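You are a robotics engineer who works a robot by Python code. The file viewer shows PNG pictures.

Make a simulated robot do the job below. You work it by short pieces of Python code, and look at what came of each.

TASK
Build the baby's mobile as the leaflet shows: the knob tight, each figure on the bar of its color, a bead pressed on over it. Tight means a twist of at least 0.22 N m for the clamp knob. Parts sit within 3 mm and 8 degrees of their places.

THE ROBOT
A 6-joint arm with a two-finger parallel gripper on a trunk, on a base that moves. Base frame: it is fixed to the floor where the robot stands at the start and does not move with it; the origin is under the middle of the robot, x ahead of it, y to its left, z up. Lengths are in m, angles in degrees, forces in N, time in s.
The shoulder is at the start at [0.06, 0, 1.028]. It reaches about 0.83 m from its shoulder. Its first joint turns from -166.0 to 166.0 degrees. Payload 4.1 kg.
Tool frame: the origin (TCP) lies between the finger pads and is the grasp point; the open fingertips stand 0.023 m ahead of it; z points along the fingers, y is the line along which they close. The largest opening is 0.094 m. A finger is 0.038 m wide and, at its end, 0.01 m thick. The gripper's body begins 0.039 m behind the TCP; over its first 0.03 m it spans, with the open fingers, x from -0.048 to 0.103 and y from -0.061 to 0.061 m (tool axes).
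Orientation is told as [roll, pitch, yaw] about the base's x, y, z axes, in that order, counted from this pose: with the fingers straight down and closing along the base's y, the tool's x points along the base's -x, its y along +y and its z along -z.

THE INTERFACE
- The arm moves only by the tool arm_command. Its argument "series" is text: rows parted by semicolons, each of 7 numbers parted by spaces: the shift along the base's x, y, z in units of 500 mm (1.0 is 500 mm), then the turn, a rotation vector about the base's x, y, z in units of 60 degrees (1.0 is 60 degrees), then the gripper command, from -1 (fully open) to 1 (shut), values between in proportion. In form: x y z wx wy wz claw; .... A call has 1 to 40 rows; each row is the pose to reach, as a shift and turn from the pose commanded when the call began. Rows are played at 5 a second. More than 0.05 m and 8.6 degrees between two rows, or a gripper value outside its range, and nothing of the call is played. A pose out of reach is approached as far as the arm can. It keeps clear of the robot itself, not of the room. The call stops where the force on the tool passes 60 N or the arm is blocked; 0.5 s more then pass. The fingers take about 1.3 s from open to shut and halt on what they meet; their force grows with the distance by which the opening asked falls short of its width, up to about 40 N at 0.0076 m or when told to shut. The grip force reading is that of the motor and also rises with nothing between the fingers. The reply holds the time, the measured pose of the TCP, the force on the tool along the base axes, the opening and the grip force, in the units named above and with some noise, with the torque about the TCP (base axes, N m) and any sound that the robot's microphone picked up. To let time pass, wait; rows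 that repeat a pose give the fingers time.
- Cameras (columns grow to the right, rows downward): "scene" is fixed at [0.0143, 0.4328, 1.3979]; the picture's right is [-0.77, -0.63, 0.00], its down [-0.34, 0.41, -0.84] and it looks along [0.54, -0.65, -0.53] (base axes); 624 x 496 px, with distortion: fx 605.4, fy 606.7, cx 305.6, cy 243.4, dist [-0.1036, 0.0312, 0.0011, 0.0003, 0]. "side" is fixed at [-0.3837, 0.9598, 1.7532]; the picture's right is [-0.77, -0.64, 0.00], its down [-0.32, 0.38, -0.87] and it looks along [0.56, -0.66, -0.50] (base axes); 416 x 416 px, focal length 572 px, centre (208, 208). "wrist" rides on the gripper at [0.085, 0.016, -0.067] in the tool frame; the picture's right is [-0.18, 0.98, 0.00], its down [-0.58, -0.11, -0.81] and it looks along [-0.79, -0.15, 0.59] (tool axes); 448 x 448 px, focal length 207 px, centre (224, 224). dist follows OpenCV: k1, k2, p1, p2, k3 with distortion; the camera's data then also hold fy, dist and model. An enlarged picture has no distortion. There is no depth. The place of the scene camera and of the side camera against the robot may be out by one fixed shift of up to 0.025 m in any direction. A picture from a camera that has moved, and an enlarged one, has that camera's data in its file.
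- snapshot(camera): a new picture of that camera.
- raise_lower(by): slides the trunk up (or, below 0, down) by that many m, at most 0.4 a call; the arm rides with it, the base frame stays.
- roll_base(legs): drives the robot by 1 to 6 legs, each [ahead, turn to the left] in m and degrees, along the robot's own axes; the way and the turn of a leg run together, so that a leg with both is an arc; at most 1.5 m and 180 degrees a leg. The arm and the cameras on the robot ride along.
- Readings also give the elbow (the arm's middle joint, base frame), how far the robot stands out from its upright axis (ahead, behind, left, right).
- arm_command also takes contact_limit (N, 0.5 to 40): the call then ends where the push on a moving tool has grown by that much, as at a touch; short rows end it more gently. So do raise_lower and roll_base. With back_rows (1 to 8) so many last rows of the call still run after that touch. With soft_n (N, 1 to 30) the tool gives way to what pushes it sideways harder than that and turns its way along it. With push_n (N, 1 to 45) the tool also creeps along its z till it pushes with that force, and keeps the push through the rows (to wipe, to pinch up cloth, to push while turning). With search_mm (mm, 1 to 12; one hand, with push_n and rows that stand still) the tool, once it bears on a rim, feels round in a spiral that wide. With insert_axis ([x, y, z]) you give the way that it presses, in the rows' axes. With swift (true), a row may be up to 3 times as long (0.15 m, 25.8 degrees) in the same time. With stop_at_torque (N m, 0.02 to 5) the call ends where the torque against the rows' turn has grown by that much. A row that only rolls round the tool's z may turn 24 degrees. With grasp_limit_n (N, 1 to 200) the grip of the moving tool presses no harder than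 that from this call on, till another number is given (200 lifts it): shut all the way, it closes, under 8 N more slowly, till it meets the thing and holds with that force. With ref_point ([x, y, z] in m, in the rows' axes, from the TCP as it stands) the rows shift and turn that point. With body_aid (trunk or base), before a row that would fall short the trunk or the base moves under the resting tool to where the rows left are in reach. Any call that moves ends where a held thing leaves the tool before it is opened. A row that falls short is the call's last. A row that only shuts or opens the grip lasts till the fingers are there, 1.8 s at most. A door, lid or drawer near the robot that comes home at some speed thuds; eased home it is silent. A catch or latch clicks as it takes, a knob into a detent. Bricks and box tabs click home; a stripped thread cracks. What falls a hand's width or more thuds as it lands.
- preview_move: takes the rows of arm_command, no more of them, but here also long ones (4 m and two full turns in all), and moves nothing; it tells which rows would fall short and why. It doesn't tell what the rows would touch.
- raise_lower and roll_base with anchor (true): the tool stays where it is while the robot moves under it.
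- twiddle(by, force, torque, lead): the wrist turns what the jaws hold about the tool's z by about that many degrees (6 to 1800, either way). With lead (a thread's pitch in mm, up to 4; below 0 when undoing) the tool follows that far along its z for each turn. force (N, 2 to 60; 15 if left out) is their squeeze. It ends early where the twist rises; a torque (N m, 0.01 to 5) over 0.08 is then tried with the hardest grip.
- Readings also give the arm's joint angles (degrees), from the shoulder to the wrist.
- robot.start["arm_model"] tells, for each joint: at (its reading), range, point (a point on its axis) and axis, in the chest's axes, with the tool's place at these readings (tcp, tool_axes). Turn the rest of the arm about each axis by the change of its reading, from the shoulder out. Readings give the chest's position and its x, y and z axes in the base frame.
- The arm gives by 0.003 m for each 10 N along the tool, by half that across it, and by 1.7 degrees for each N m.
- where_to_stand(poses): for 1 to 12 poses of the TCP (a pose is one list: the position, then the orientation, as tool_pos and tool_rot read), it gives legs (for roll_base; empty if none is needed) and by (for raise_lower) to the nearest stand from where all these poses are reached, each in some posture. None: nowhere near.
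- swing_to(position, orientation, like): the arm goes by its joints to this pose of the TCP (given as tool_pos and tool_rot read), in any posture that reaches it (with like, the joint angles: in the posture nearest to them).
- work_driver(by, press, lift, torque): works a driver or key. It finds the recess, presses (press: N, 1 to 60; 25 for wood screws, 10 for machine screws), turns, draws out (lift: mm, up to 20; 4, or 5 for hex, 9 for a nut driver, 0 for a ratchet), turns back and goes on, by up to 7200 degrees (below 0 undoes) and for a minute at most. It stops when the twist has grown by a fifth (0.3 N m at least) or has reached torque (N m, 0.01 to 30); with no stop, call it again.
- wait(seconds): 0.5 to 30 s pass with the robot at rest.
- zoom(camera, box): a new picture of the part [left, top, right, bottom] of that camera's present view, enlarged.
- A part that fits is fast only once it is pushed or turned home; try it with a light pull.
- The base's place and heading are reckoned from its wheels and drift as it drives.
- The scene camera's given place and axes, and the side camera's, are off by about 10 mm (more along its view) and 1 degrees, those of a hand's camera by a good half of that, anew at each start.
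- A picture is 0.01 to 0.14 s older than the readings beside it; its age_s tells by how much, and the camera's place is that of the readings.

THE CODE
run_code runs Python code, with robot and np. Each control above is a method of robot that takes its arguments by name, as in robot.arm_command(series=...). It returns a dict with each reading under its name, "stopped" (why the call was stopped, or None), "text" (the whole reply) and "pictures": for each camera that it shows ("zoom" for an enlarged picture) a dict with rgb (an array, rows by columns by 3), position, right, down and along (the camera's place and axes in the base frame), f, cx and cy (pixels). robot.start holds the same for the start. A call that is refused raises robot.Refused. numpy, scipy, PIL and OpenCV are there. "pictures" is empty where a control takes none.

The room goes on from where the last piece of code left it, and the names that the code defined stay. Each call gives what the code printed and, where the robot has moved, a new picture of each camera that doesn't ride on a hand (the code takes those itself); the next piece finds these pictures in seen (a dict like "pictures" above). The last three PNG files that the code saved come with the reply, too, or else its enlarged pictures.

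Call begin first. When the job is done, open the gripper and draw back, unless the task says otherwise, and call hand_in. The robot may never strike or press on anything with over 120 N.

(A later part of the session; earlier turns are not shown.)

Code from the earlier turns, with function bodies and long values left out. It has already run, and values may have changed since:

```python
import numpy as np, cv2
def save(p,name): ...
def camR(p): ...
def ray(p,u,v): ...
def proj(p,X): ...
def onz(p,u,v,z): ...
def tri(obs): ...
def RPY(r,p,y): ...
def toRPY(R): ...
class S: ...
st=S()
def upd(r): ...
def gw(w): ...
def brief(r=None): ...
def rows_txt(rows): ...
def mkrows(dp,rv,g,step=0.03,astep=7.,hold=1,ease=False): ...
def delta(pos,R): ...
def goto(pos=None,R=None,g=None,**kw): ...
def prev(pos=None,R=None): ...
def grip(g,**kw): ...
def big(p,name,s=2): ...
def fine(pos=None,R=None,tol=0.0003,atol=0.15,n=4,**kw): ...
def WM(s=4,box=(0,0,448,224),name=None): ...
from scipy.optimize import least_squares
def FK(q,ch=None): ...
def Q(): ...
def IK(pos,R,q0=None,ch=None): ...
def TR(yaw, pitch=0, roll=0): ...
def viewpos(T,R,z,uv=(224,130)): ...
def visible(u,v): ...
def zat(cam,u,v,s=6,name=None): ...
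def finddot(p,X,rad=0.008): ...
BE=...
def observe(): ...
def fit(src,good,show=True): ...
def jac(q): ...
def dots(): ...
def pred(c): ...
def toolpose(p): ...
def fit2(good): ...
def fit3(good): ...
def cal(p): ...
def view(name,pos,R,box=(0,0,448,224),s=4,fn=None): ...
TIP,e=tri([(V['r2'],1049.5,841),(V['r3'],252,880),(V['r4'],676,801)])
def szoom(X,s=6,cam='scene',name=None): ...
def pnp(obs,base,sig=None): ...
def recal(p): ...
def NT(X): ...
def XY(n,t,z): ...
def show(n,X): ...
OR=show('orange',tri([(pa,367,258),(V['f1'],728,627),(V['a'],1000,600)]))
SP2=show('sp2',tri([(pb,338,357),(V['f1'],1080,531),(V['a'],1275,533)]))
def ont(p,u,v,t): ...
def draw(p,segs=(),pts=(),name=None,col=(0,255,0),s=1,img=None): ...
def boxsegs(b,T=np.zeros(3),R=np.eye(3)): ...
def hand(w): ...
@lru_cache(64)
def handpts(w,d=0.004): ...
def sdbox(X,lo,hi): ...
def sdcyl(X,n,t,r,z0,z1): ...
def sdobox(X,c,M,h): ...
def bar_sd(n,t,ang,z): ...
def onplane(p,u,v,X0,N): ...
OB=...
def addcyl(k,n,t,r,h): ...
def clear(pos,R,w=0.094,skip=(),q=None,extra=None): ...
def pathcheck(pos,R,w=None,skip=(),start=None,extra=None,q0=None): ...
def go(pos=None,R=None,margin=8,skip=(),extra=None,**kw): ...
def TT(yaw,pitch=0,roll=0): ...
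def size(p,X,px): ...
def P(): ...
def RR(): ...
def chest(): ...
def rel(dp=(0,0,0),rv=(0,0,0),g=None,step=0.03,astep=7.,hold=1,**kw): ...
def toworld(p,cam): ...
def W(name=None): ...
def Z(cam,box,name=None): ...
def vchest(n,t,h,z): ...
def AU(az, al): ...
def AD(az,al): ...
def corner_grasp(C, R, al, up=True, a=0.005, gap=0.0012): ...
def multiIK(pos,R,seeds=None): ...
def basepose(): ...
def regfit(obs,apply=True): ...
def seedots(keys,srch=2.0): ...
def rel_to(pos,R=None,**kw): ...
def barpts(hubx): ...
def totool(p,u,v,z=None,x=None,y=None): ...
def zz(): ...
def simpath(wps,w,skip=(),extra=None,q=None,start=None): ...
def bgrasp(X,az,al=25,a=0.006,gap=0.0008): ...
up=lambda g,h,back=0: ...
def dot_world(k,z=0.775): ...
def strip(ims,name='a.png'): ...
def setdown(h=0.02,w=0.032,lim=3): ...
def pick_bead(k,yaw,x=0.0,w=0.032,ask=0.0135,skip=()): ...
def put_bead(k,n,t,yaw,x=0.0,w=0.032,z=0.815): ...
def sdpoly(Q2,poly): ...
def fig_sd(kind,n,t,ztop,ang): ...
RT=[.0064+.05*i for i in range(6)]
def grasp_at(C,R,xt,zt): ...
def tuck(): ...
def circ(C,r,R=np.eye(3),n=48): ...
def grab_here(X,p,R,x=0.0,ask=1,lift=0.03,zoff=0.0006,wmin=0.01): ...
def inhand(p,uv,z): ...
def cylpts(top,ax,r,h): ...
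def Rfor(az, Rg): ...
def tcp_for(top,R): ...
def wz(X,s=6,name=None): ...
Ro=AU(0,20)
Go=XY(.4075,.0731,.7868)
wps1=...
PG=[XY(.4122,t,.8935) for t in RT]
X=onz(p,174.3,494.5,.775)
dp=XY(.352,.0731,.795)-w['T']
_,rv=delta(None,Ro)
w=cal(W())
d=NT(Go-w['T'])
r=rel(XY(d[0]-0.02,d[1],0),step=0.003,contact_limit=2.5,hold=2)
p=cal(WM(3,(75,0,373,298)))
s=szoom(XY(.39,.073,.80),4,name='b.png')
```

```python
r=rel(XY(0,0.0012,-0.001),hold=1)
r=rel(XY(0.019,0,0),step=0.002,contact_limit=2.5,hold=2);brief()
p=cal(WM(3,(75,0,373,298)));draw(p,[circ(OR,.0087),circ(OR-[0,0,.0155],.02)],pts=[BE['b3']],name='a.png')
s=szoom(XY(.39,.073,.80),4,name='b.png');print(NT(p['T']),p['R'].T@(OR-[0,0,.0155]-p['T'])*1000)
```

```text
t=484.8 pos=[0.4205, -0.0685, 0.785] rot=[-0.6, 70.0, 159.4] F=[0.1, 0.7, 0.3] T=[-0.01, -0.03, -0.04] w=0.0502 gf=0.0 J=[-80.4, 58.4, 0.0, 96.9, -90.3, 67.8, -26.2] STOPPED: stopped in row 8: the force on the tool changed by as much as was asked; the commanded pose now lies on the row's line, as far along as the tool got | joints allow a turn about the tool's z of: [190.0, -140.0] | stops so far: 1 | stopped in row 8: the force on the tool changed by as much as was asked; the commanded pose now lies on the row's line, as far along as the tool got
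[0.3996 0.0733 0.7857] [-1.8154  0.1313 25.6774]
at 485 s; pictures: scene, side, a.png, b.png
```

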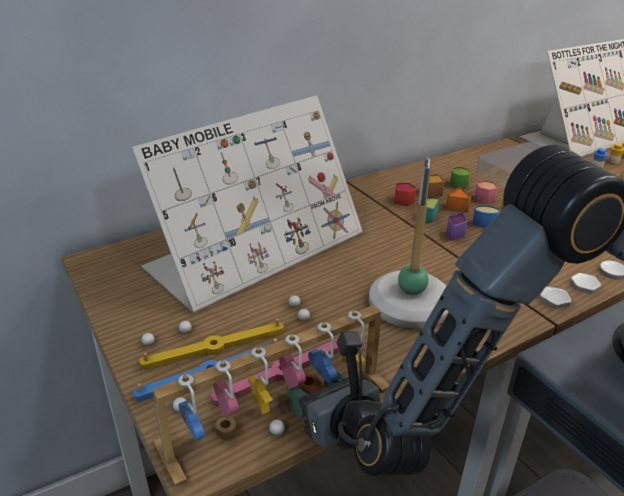

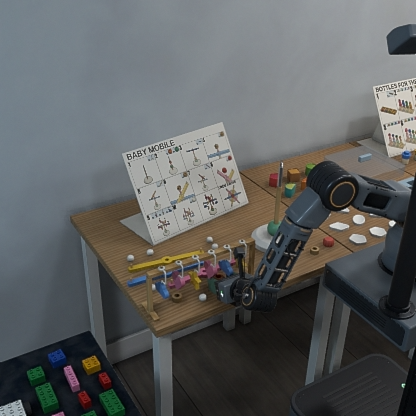

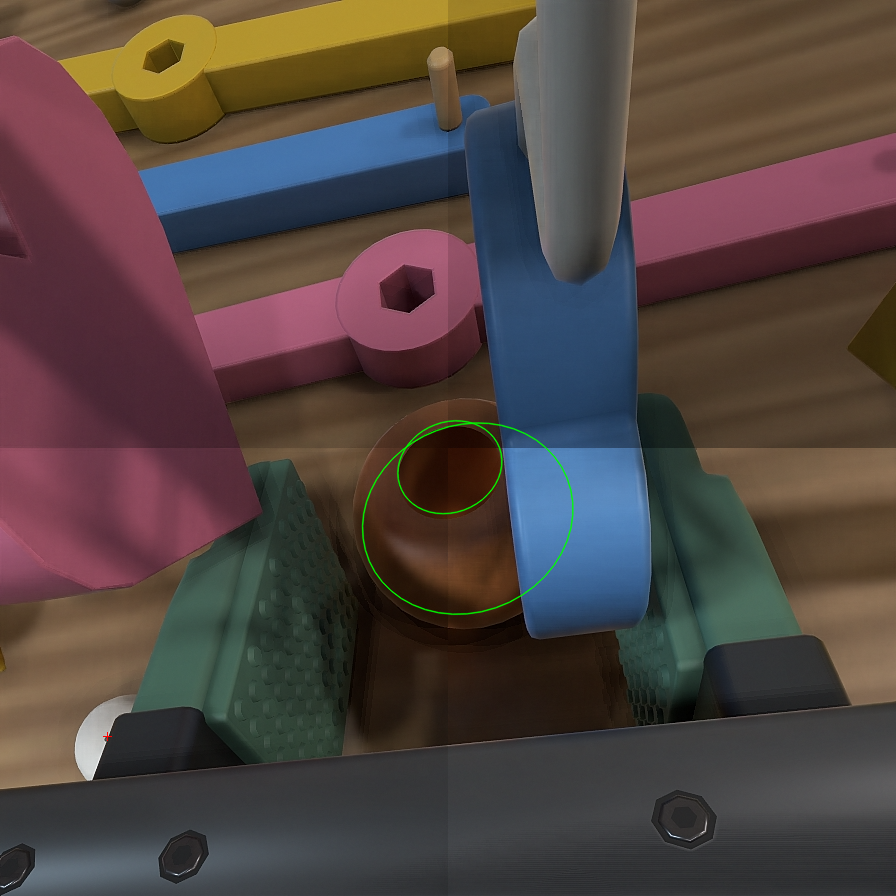

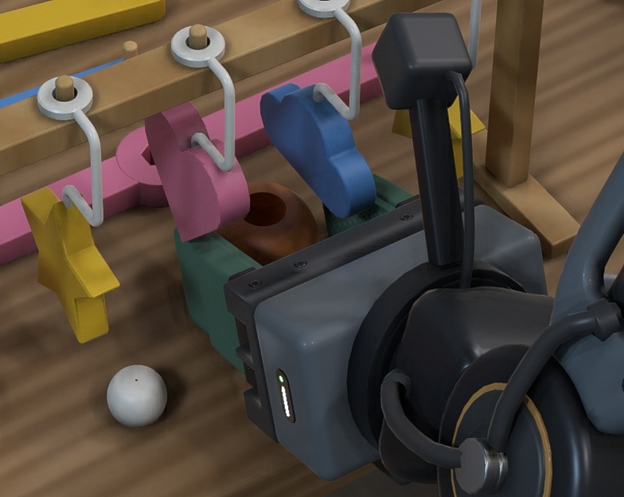

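```python
r=rel(XY(0,0,0.0012),hold=2)
r=rel(XY(0.0085,0,0),step=0.0015,contact_limit=2.5,hold=2);brief()
p=cal(WM(3,(75,75,373,224)));draw(p,[circ(OR,.0087),circ(OR-[0,0,.0155],.02)],pts=[BE['b3']],name='a.png')
s=szoom(XY(.39,.073,.80),4,name='b.png');print(NT(p['T']),p['R'].T@(OR-[0,0,.0155]-p['T'])*1000)
```

```text
t=486.5 pos=[0.4231, -0.0684, 0.7867] rot=[-0.7, 70.0, 159.3] F=[-0.9, 0.1, -0.6] T=[0.03, 0.07, -0.01] w=0.0502 gf=0.1 J=[-80.4, 58.2, 0.0, 96.9, -90.3, 67.7, -26.3] STOPPED: stopped in row 2: the force on the tool changed by as much as was asked; the commanded pose now lies on the row's line, as far along as the tool got | joints allow a turn about the tool's z of: [190.0, -140.0] | stops so far: 1 | stopped in row 2: the force on the tool changed by as much as was asked; the commanded pose now lies on the row's line, as far along as the tool got
[0.401  0.0737 0.7867] [-3.2437  0.5187 24.6278]
at 487 s; pictures: scene, side, a.png, b.png
```

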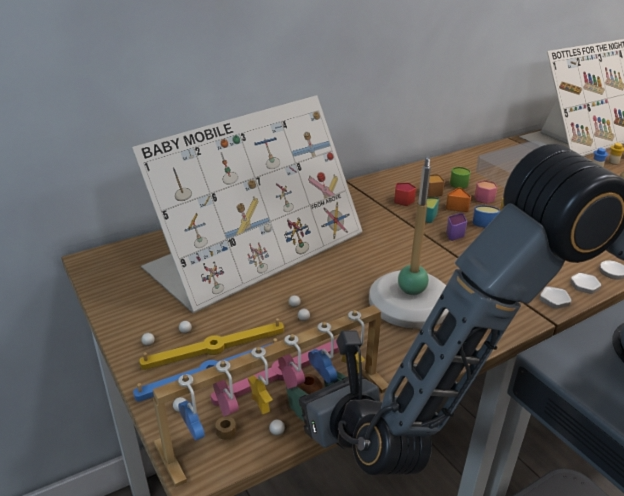

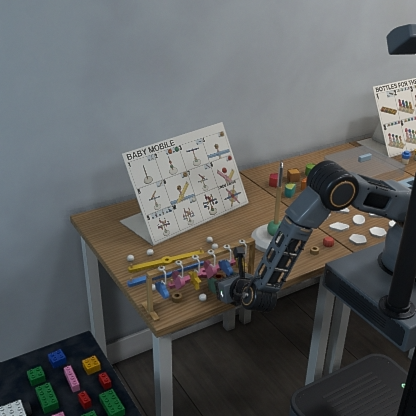

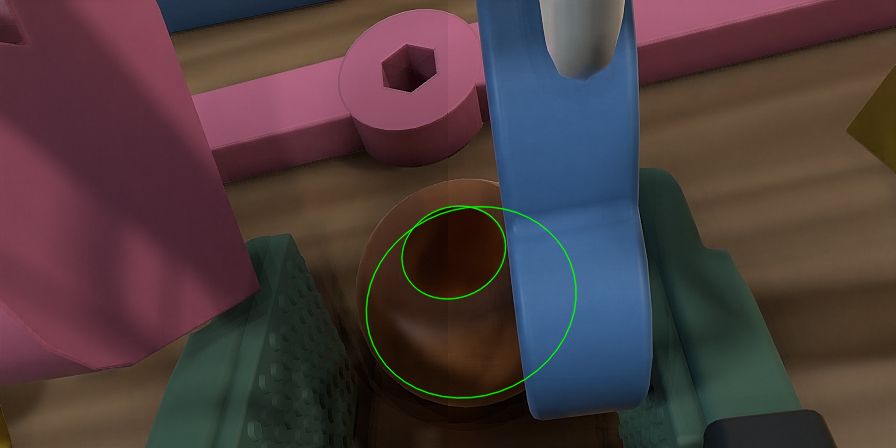

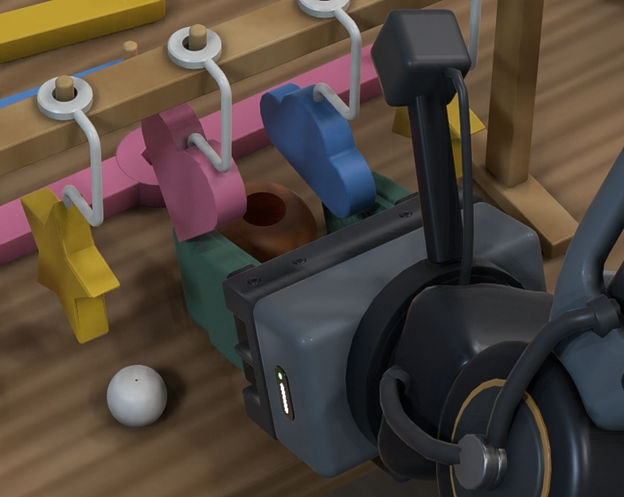

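```python
s=szoom(XY(.36,.073,.79),6,'side');w=cal(W())
draw(s,[sg for k,b in hand(.05).items() for sg in boxsegs(b,w['T'],w['R']) if k in('tip-1','box')]+[np.array([XY(.3436,0,.76),XY(.3436,.15,.76)])],name='a.png',s=2)
rs=[upd(robot.wait(seconds=2)) for i in range(3)]
print([r['mean force'] for r in rs],[r['wrist_torque'] for r in rs])
s=szoom(XY(.40,.073,.87),6,name='b.png')
```

```text
[[-0.28, -0.14, 0.06], [-0.08, -0.09, 0.07], [-0.07, 0.05, 0.17]] [[0.0, 0.0, -0.01], [0.0, 0.06, 0.0], [0.0, 0.01, 0.0]]
at 493 s; pictures: scene, side, a.png, b.png
```

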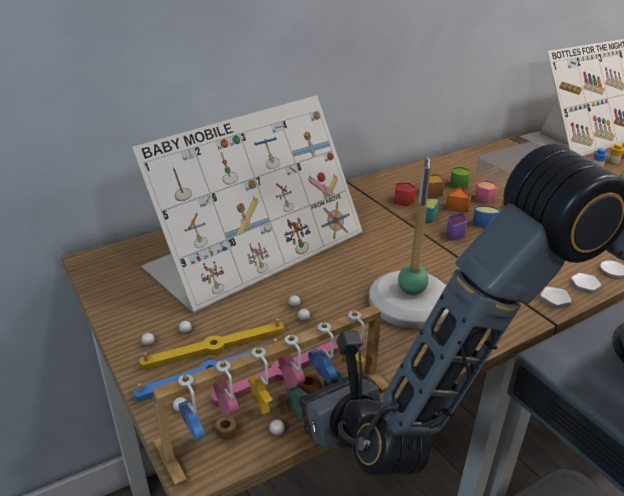

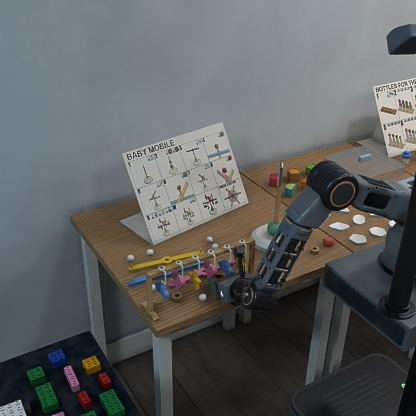

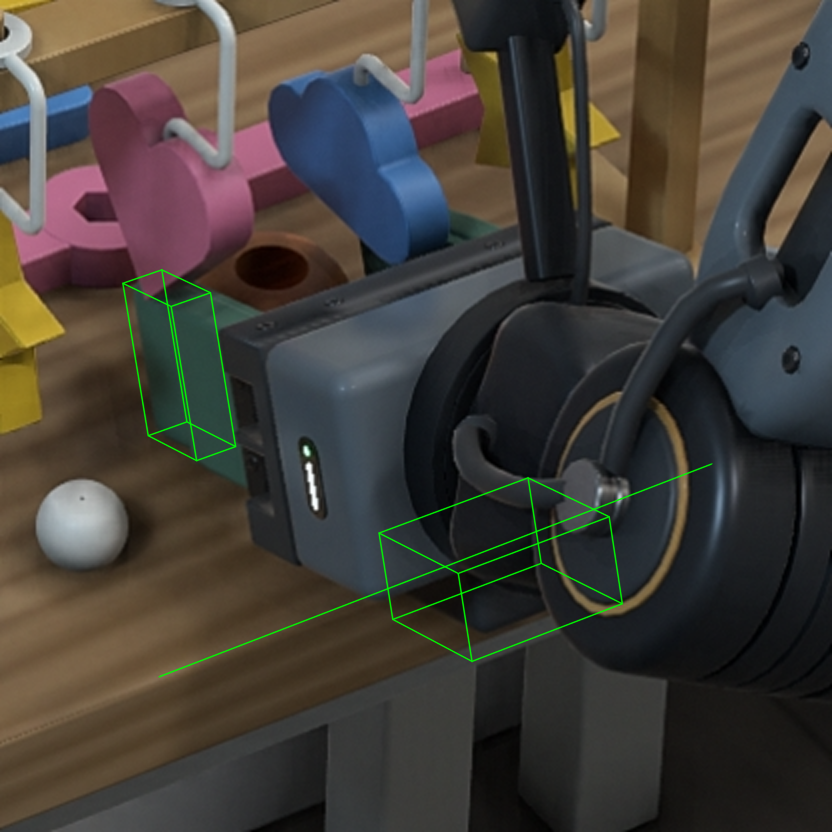

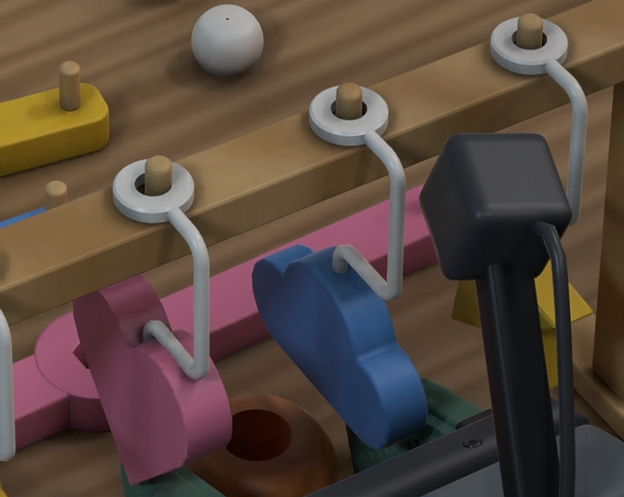

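```python
brief(grip(gw(0.036)))
p=cal(WM(3,(150,75,299,224)));ims=[p]
r=rel(XY(-0.012,0,0),step=0.002,hold=2);brief();ims.append(cal(WM(3,(150,75,299,224))))
strip(ims);szoom(XY(.39,.073,.80),4,name='b.png');
```

```text
t=493.9 pos=[0.4231, -0.0684, 0.7865] rot=[-0.7, 70.0, 159.2] F=[-0.52, 0.48, -0.15] T=[0.03, 0.01, -0.09] w=0.039 gf=15.4 J=[-80.4, 58.3, 0.0, 96.9, -90.3, 67.7, -26.3] | joints allow a turn about the tool's z of: [190.0, -140.0] | stops so far: 1
t=495.6 pos=[0.4104, -0.0647, 0.7864] rot=[-0.7, 70.0, 159.4] F=[-0.08, 0.08, 0.43] T=[-0.01, -0.03, 0.01] w=0.039 gf=15.9 J=[-81.8, 58.1, 0.0, 97.4, -89.2, 68.3, -25.9] | joints allow a turn about the tool's z of: [190.0, -140.0] | stops so far: 1
at 496 s; pictures: scene, side, a.png, b.png
```

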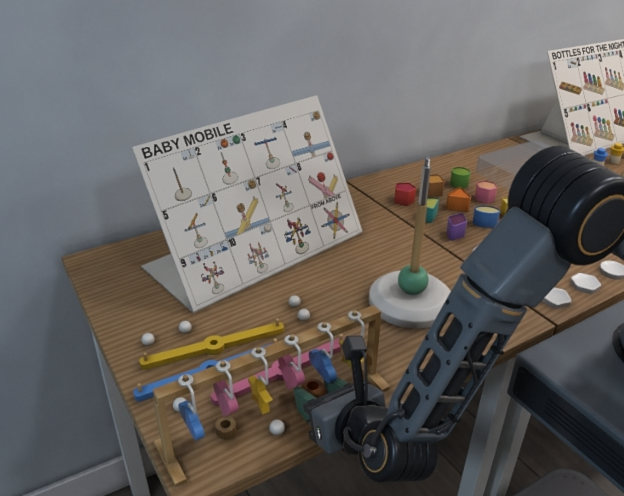

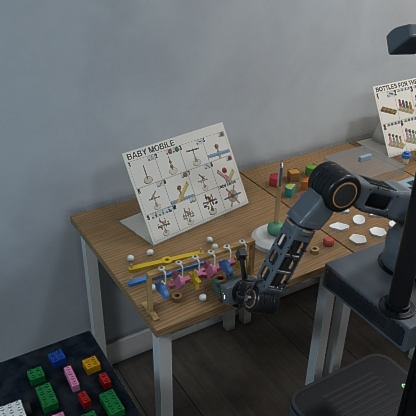

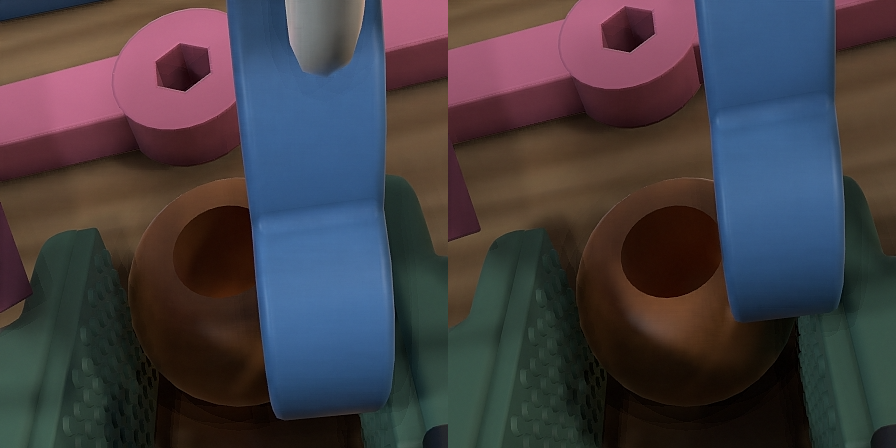

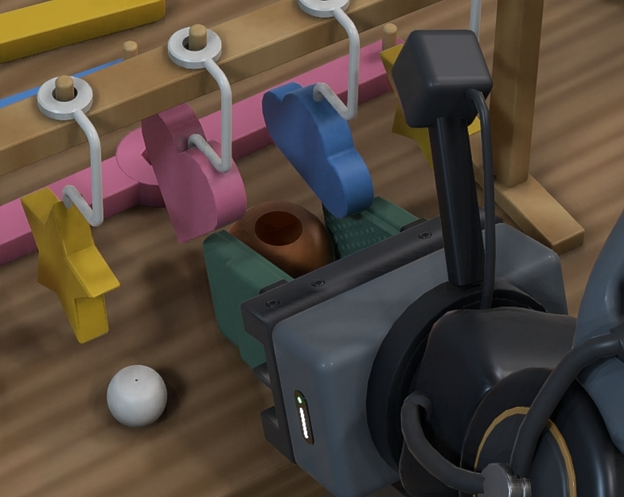

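```python
r=rel(XY(-0.032,0,0),step=0.003,hold=2);brief()
p=cal(WM(3,(150,75,299,224)));ims=[p]
grip(gw(0.052));del OB['orange']
rel(XY(0,0,0.002),hold=2)
p=cal(WM(3,(150,75,299,224)));ims.append(p);strip(ims)
print(NT(p['T']),NT(onz(p,224,252,.7907)))
```

```text
t=498.3 pos=[0.3797, -0.0536, 0.7873] rot=[-0.6, 70.0, 159.4] F=[-0.35, 0.25, 0.57] T=[0.0, -0.01, -0.01] w=0.039 gf=15.6 J=[-85.8, 57.7, 0.0, 98.5, -85.8, 69.9, -25.2] | joints allow a turn about the tool's z of: [190.0, -140.0] | stops so far: 1
[0.3562 0.0726 0.789 ] [0.3799 0.0729 0.7907]
at 500 s; pictures: scene, side, a.png
```

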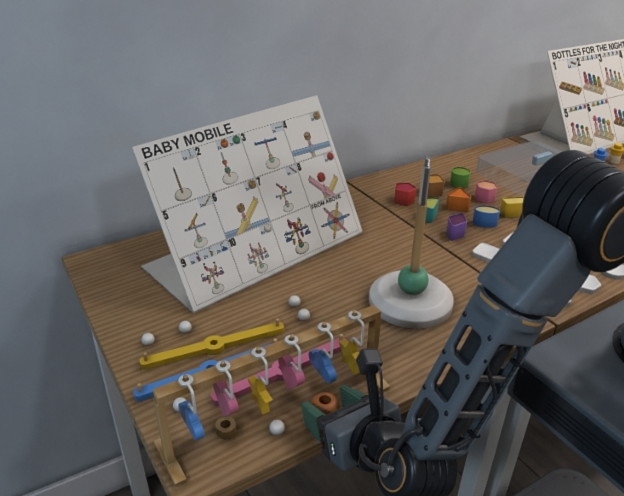

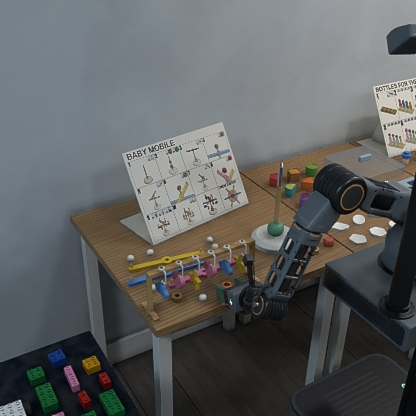

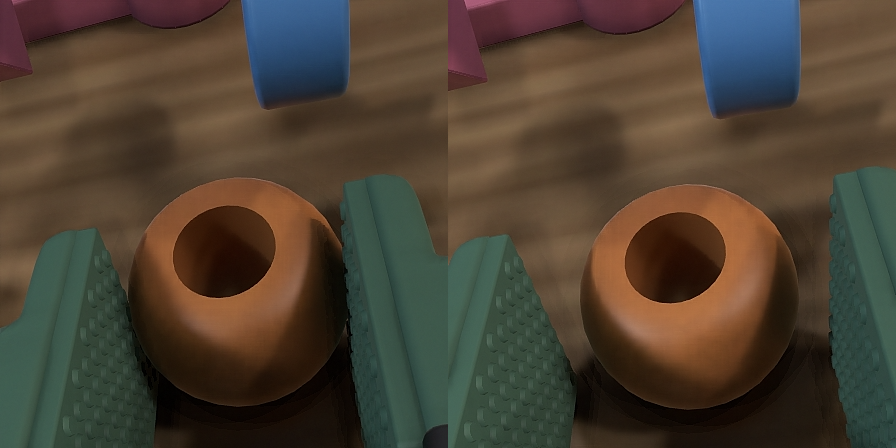

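```python
ORc=onz(p,227,258,.7907);ORc[2]=.7753
Ro2=AU(0,23);G=grasp_at(ORc,Ro2,-.0075,.0145);print(NT(G),clear(G,Ro2,.052)[:3])
dp=G-p['T'];_,rv=delta(None,Ro2)
r=rel(dp,rv,step=0.003,astep=1,contact_limit=3,hold=2);brief()
brief(grip(1));pg=cal(Z('wrist',[160,120,310,270]));Rgrab=pg['R']
rel(XY(-0.005,0,0.004),step=0.003)
rel(XY(-0.04,0,0.012),step=0.006,hold=2)
p=cal(Z('wrist',[160,120,310,270]));strip([pg,p]);brief()
```

```text
[0.3682 0.0725 0.7879] [(1.4, 'table', 'tip1'), (10.0, 'fig1', 'tip1'), (17.4, 'fig2', 'tip-1')]
t=502.0 pos=[0.3915, -0.0576, 0.7873] rot=[0.4, 67.3, 161.0] F=[0.44, 0.33, 0.06] T=[0.02, 0.01, 0.03] w=0.0518 gf=0.0 J=[-83.9, 56.3, 0.0, 99.1, -86.3, 66.6, -26.9] | joints allow a turn about the tool's z of: [200.0, -140.0] | stops so far: 1
t=503.4 pos=[0.3915, -0.0573, 0.787] rot=[0.5, 67.3, 161.1] F=[-0.13, -0.38, 0.28] T=[0.02, 0.0, -0.02] w=0.0387 gf=40.1 J=[-83.9, 56.4, 0.0, 99.0, -86.2, 66.6, -27.0] | joints allow a turn about the tool's z of: [200.0, -140.0] | stops so far: 1
t=506.3 pos=[0.3477, -0.0419, 0.8042] rot=[0.5, 67.3, 161.1] F=[-0.45, 0.0, -0.8] T=[0.01, 0.01, -0.02] w=0.0387 gf=40.1 J=[-89.6, 53.4, 0.0, 101.1, -80.8, 69.1, -27.6] | joints allow a turn about the tool's z of: [200.0, -140.0] | stops so far: 1
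at 506 s; pictures: scene, side, a.png
```

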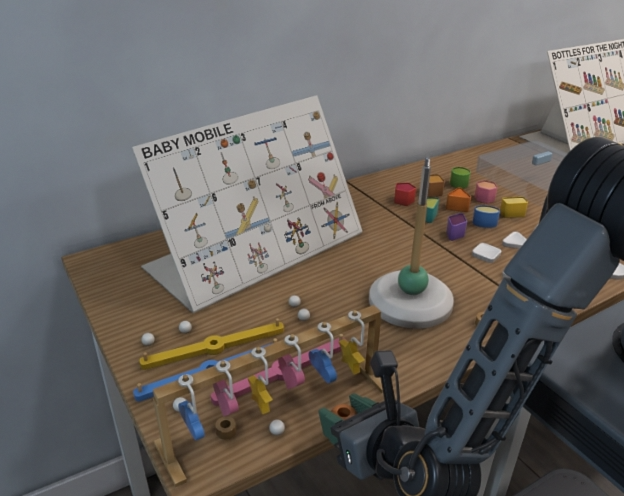

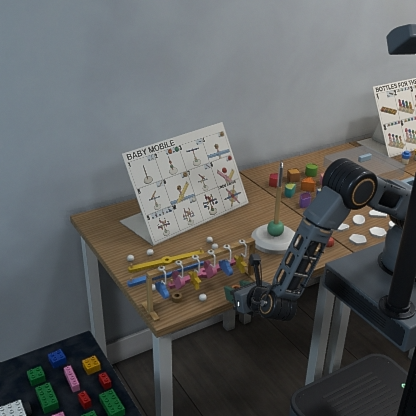

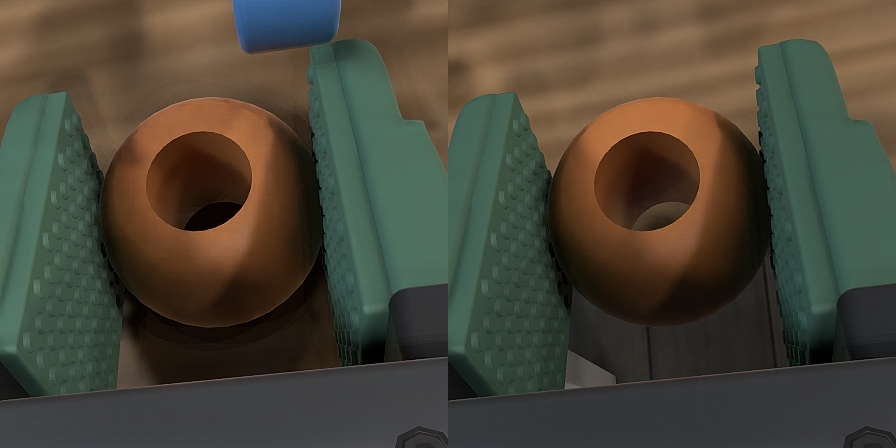

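```python
Ht=inhand(pg,(199,181),.7907);Ax=Rgrab.T@[0,0,1.];print(Ht*1000,Ax)
st.held=cylpts(Ht,Ax,.02,.031)
az=-25;Rt=Rfor(az,Rgrab);fw=XY(np.cos(np.radians(az)),np.sin(np.radians(az)),0)
wps=[(XY(.335,.07,.93),Rfor(0,Rgrab)),(XY(.41,-.05,1.06),Rfor(-15,Rgrab)),(tcp_for(TIP+[0,0,.043]-fw*.045,Rt),Rt)]
simpath(wps+[(tcp_for(TIP+[0,0,.043],Rt),Rt),(tcp_for(np.r_[TIP[:2],.86],Rt),Rt)],.039)
for pos,R in wps: go(pos,R,step=0.015,astep=3,hold=2,margin=5)
brief()
p=wz(TIP);draw(p,[circ(TIP,.003),circ(p['T']+p['R']@Ht,.0087)],name='a.png',s=2);
```

```text
[7.2379 0.0927 7.9007] [ 0.9228  0.0037 -0.3852]
[0.335 0.07  0.93 ] [-88.  35. 106. -77.  71. -42.] 0.0 [(29.3, 'fig1', 'tip1'), (30.0, 'fig2', 'tip-1'), (30.9, 'table', 'tip-1')]
[ 0.41 -0.05  1.06] [-75.  11. 117. -72.  76. -55.] 0.0 [(31.3, 'fig2', 'tip-1'), (31.9, 'fig1', 'tip1'), (35.3, 'fig0', 'tip1')]
[ 0.4737 -0.1794  1.0815] [-58.  -2. 128. -75.  71. -59.] 0.0 [(39.5, 'rod', 'tip1'), (143.3, 'rack', 'tip-1'), (145.4, 'fig0', 'tip-1')]
[ 0.5145 -0.1985  1.0815] [-50.  -1. 126. -79.  65. -60.] 0.0 [(16.9, 'rod', 'tip-1'), (196.3, 'rack', 'box'), (212.9, 'fig0', 'box')]
[ 0.5145 -0.1985  0.8564] [-50.  34. 131. -99.  64. -16.] 0.0 [(-0.1, 'rod', 'tip-1'), (54.4, 'rack', 'fore'), (69.9, 'table', 'tip-1')]
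t=514.2 pos=[0.4032, -0.331, 1.0839] rot=[0.3, 67.1, 135.8] F=[0.12, -0.12, -0.61] T=[-0.03, -0.01, 0.04] w=0.0387 gf=39.9 J=[-57.9, -2.7, 0.0, 128.0, -75.1, 70.9, -58.9] | joints allow a turn about the tool's z of: [230.0, -110.0] | stops so far: 1
at 514 s; pictures: scene, side, a.png
```

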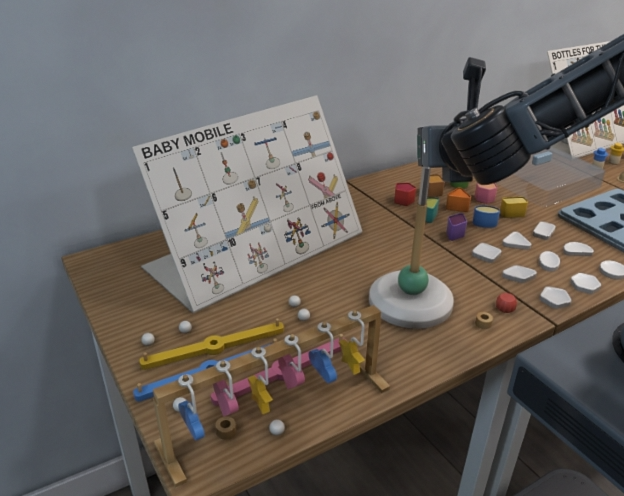

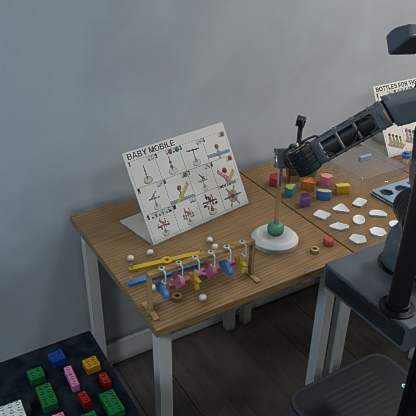

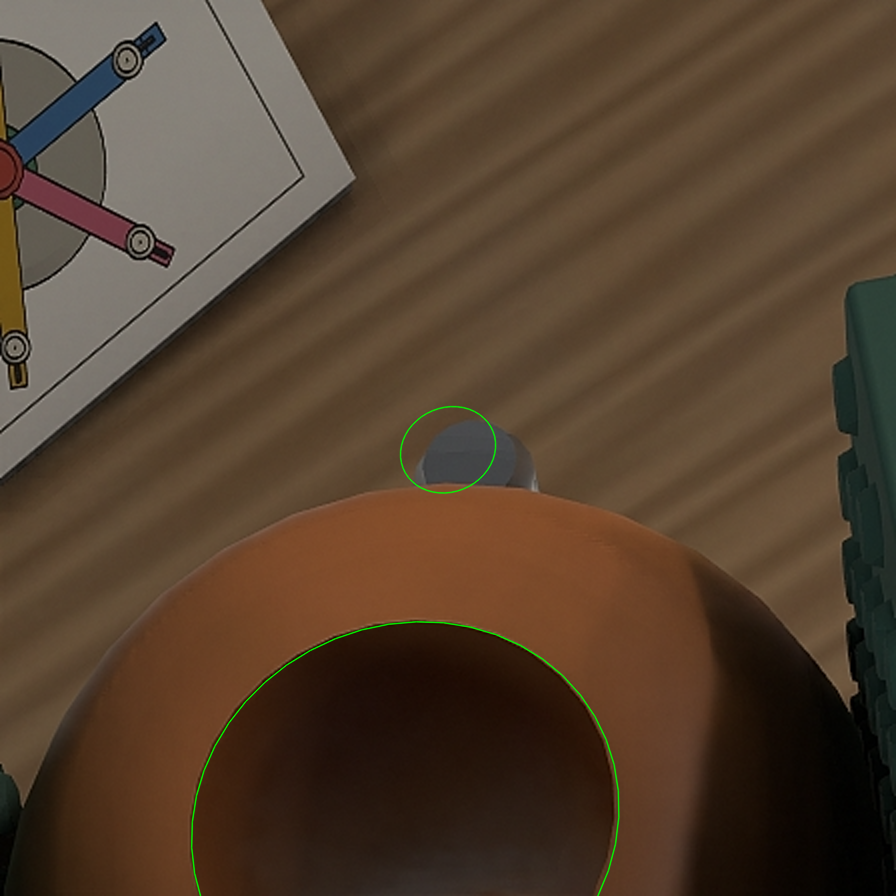

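```python
Xt=onz(p,469/2,462/2,TIP[2]-.001);print((Xt-TIP)*1000)
dp=Xt+[0,0,.031+.006]-(p['T']+p['R']@Ht);print(p['R']@Ax)
rel(dp,step=0.008,hold=3)
brief(rel([0,0,-0.017],step=0.002,contact_limit=2.5,hold=3))
w=wz(TIP);draw(w,[circ(w['T']+w['R']@Ht,.0087),circ(Xt,.003)],s=2,name='a.png');print(w['T']+w['R']@Ht-Xt)
```

```text
[-1.13   -0.5097 -1.    ]
[ 0.0013 -0.003   1.    ]
t=518.7 pos=[0.4363, -0.3612, 1.0569] rot=[0.3, 67.1, 135.9] F=[-0.24, 0.35, -0.3] T=[-0.04, 0.0, 0.01] w=0.0387 gf=39.5 J=[-50.1, 1.9, 0.0, 128.3, -81.4, 63.8, -55.1] | joints allow a turn about the tool's z of: [220.0, -110.0] | stops so far: 1
[0.0003 0.002  0.0197]
at 519 s; pictures: scene, side, a.png
```

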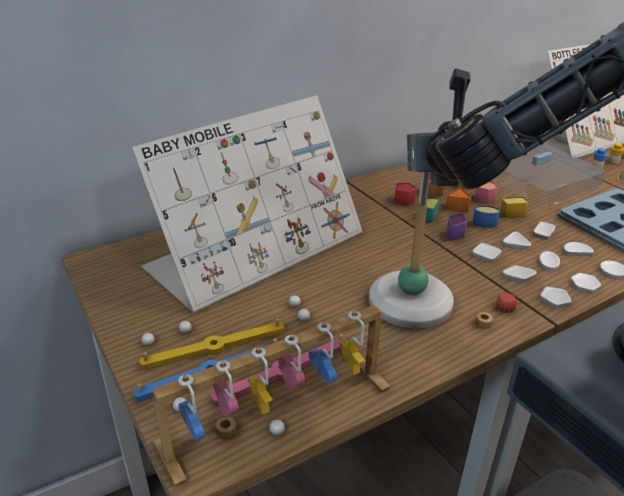

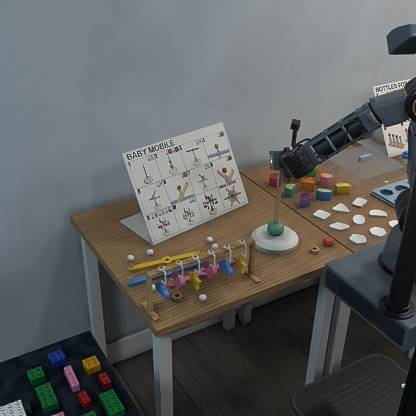

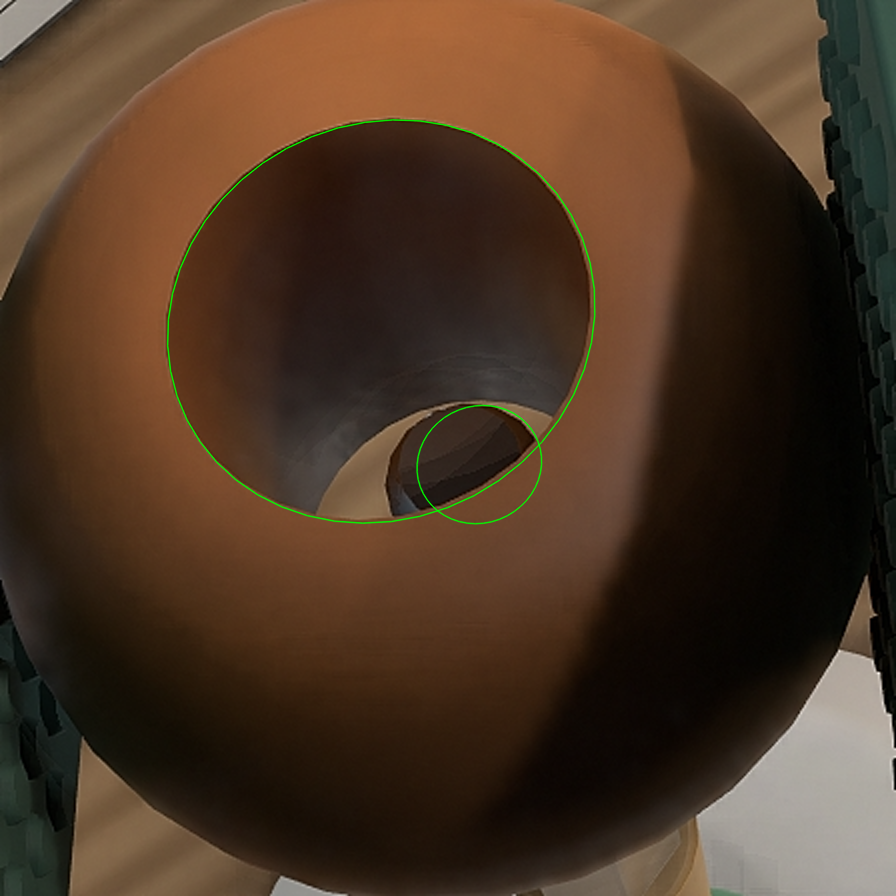

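```python
Xt=onz(w,460/2,468/2,TIP[2]-.001);d=Xt-(w['T']+w['R']@Ht);print(d*1000)
rel([d[0],d[1],0],hold=2)
brief(rel([0,0,d[2]],step=0.002,contact_limit=2.5,hold=3))
w=wz(TIP);draw(w,[circ(w['T']+w['R']@Ht,.0087),circ(w['T']+w['R']@Ht,.003)],s=2,name='a.png');print(w['T']+w['R']@Ht-Xt)
```

```text
[  0.3067  -1.3161 -19.7072]
t=522.2 pos=[0.4376, -0.3636, 1.0362] rot=[0.3, 67.1, 135.9] F=[-0.46, -0.12, -0.41] T=[-0.01, 0.03, -0.01] w=0.0387 gf=40.0 J=[-49.8, 4.2, 0.0, 129.7, -83.4, 63.1, -51.1] | joints allow a turn about the tool's z of: [220.0, -120.0] | stops so far: 1
[ 0.0009 -0.0001 -0.0009]
at 522 s; pictures: scene, side, a.png
```

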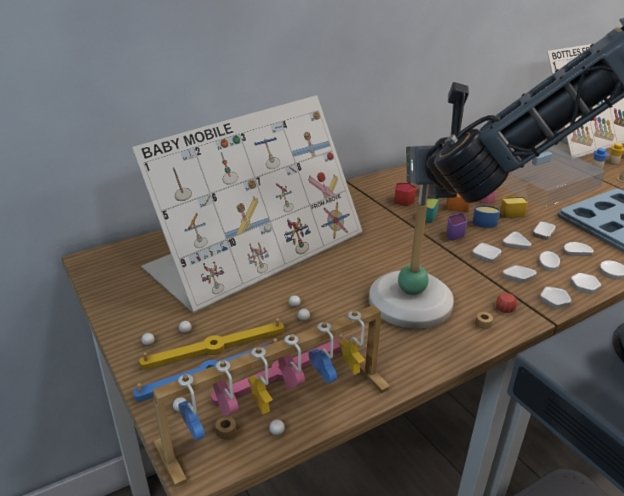

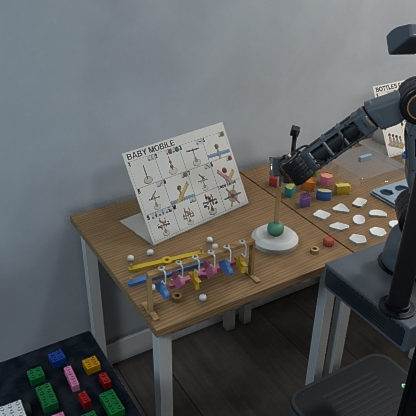

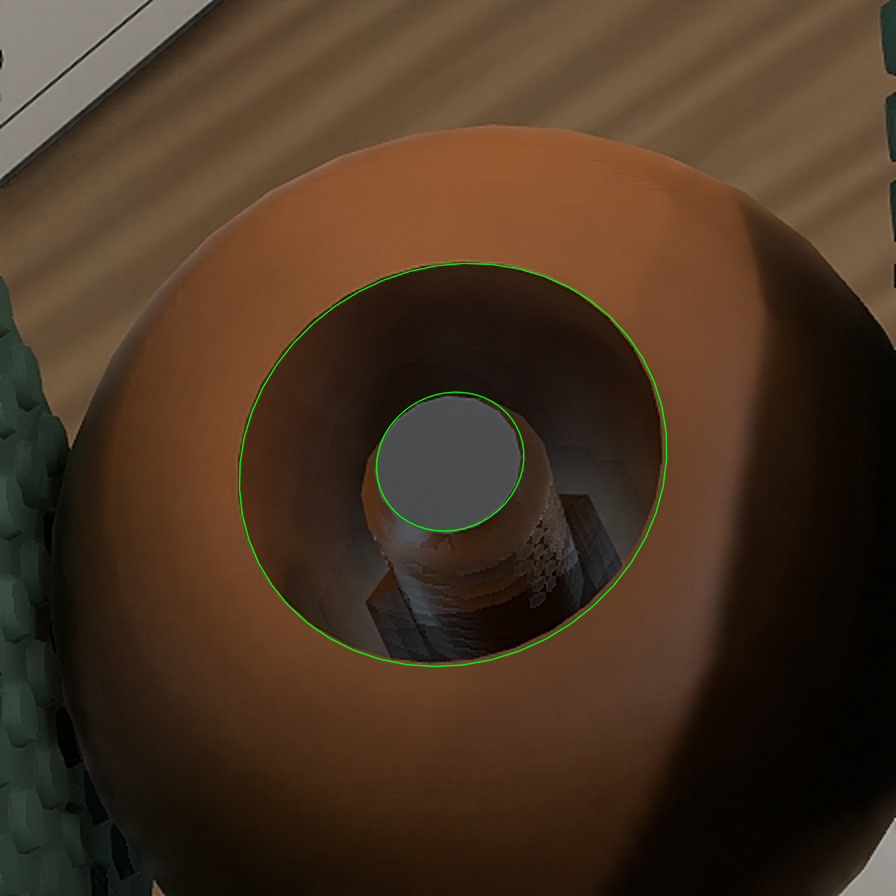

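```python
for d in(0.08,0.085):
    r=rel([0,0,-d],step=0.004,contact_limit=3,hold=3);brief()
    assert not r['stopped']
st.held=None
setdown(h=0.026,w=0.056)
rel(-0.06*RR()[:,2],step=0.008)
OB['rod']=lambda X:np.minimum.reduce([sdcyl(X,.5236,-.2028,.008,.76,1.043),sdcyl(X,.5236,-.2028,.076,.76,.79),sdcyl(X,.5236,-.2028,.027,.76,.861)])
Rs=AU(0,24)
wps=[(XY(.43,-.13,.97),AU(-15,23)),(XY(.34,.05,.96),AU(0,24)),(XY(.335,.207,.90),Rs),(XY(.345,.207,.80),Rs)]
simpath(wps,.042)
for pos,R in wps: go(pos,R,step=0.02,astep=4,hold=2,g=gw(0.042))
brief()
szoom(np.r_[TIP[:2],.83],4,name='b.png')
p=cal(WM(3,(75,0,373,298)));draw(p,[circ(SP2,.0072),circ(SP2,.0137)],pts=[BE['b3']],name='a.png');
for al in(22,24,26):
    R=AU(0,al);G=corner_grasp(SP2-[0,0,.004],R,al,a=0.001,gap=0.0006);print(al,NT(G),clear(G,R,.04,skip=['sp2'])[:3])
```

```text
t=525.6 pos=[0.4357, -0.3645, 0.9865] rot=[0.5, 67.2, 135.9] F=[0.2, -0.1, -0.5] T=[0.02, 0.0, -0.03] w=0.0387 gf=39.7 J=[-49.7, 11.2, 0.0, 132.1, -88.2, 62.4, -40.5] STOPPED: stopped in row 15: the force on the tool changed by as much as was asked; the commanded pose now lies on the row's line, as far along as the tool got | joints allow a turn about the tool's z of: [210.0, -130.0] | stops so far: 1 | stopped in row 15: the force on the tool changed by as much as was asked; the commanded pose now lies on the row's line, as far along as the tool got
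Traceback (most recent call last):
  File "code87", line 4, in <module>
    assert not r['stopped']
           ^^^^^^^^^^^^^^^^
AssertionError
at 526 s; pictures: scene, side
```

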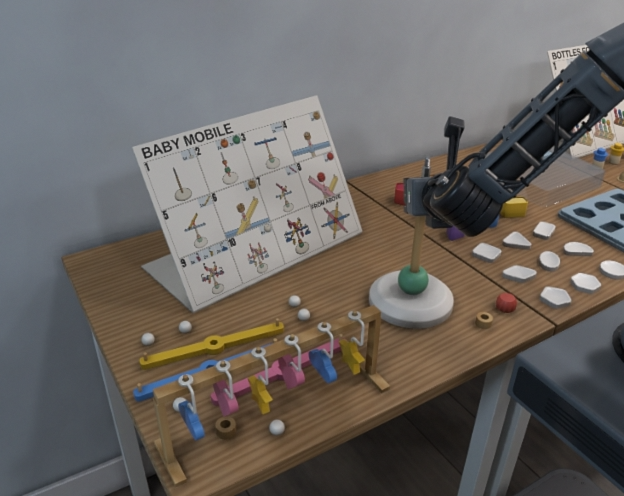

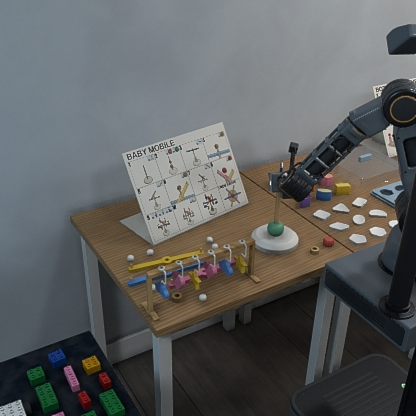

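```python
w=cal(W());C=w['T']+w['R']@Ht;w=wz(C,4)
def hexpts(C,r,ang): return np.array([np.array(C)+XY(r*np.cos(np.radians(ang+60*i)),r*np.sin(np.radians(ang+60*i)),0) for i in range(7)])
draw(w,[circ(C,.0087),hexpts(C,.0069,53),circ(np.r_[C[:2],TIP[2]],.003)],s=2,name='a.png');print(C-Xt)
```

```text
[-0.0005 -0.0017 -0.0514]
at 526 s; pictures: a.png
```

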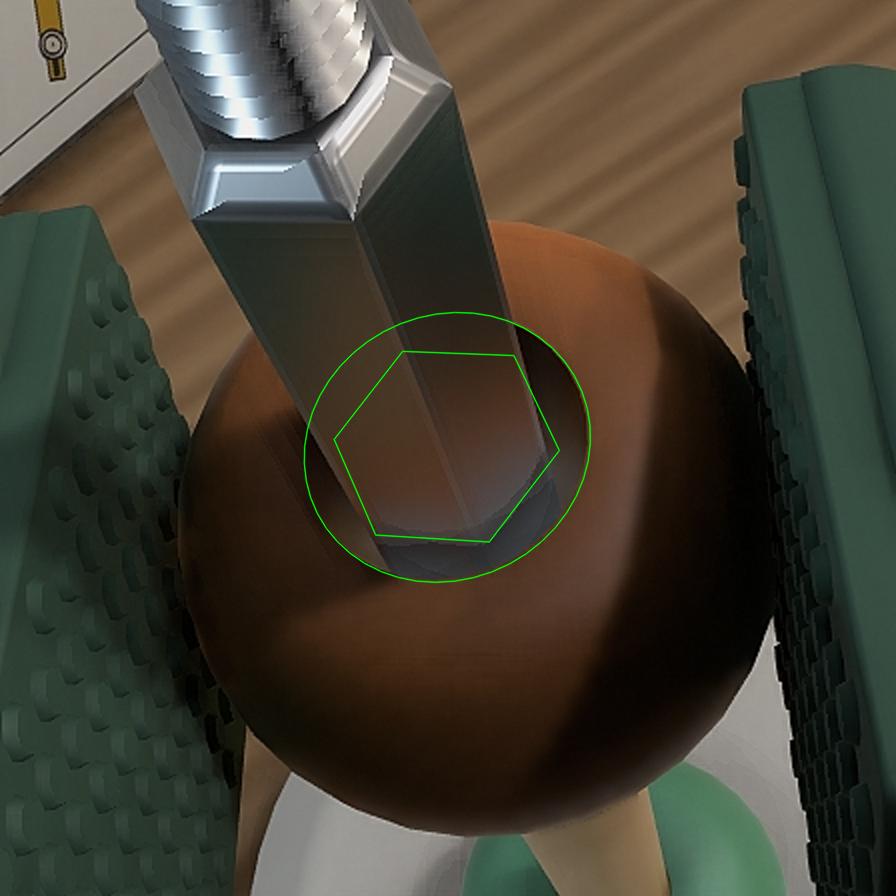

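```python
def fithex(obs,r=None,z=None):
    # obs: (view,u,v) corners in any order; fit centre, z, angle, r
    def f(x):
        out=[]
        for p,u,v in obs:
            uv=proj(p,hexpts([x[0],x[1],z or x[2]],r or x[4],x[3])[:6]);e=uv-[u,v];out+=list(e[np.argmin(np.hypot(*e.T))])
        return np.r_[out,(x[2]-1.027)*100,(x[4]-.0069)*100]
    s=least_squares(f,[TIP[0],TIP[1],1.027,53,.0069],x_scale=[.001,.001,.001,3,.0003]);return s.x,s.fun.round(1)
ho=[(w,u/2,v/2) for u,v in[(193,218),(354,220),(452,90),(137,91)]]
for kw in(dict(r=.0069),dict(z=1.026),dict(z=1.027)):
    x,e=fithex(ho,**kw);print(x,e,NT(np.r_[x[:2]-C[:2],0])*1000)
x,e=fithex(ho,r=.0069);d=x[:2]-C[:2]
rel([0,0,0.002],hold=1);rel([d[0],d[1],0],hold=2)
brief(rel([0,0,-0.02],step=0.002,contact_limit=3,hold=2))
```

```text
[ 0.4291 -0.3652  1.0213 53.676   0.0069] [-0.1  0.  -0.5 -0.2  0.4 -0.1  0.1  0.3 -0.6  0. ] [2.0812 0.2243 0.    ]
[ 0.4258 -0.3634  1.027  53.6767  0.0063] [-0.1  0.  -0.5 -0.2  0.4 -0.1  0.1  0.3  0.  -0.1] [-1.6445  0.8235  0.    ]
[ 0.4251 -0.363   1.027  53.6767  0.0062] [-0.1  0.  -0.5 -0.2  0.4 -0.1  0.1  0.3  0.  -0.1] [-2.4362  0.9507  0.    ]
t=528.0 pos=[0.4378, -0.3642, 0.9865] rot=[0.3, 67.1, 135.9] F=[-0.3, 0.5, 0.7] T=[0.01, 0.02, 0.0] w=0.0387 gf=40.0 J=[-49.6, 11.3, 0.0, 131.8, -88.3, 62.3, -40.7] STOPPED: stopped in row 3: the force on the tool changed by as much as was asked; the commanded pose now lies on the row's line, as far along as the tool got | joints allow a turn about the tool's z of: [210.0, -130.0] | stops so far: 1 | stopped in row 3: the force on the tool changed by as much as was asked; the commanded pose now lies on the row's line, as far along as the tool got
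at 528 s; pictures: scene, side
```

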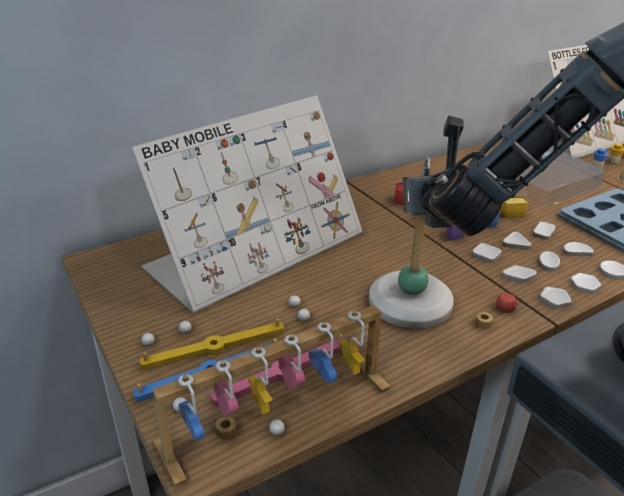

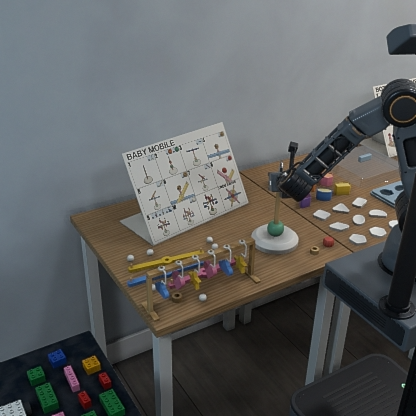

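```python
rel([-d[0],-d[1],0.002],hold=3)
w=cal(W());C=w['T']+w['R']@Ht;w=wz(C,4)
draw(w,[circ(C,.0087),hexpts(C,.0063,53.7),hexpts(np.r_[C[:2],1.0262],.0063,53.7)],s=2,name='a.png');print(C-Xt)
s=szoom(TIP-[0,0,.02]);draw(s,[np.array([TIP+[0,0,.02],TIP-[0,0,.05]]),circ(TIP,.003),hexpts(np.r_[TIP[:2],1.0265],.0063,53.7)],name='b.png',s=2);
```

```text
[-0.0001 -0.0005 -0.0487]
at 529 s; pictures: scene, side, a.png, b.png
```

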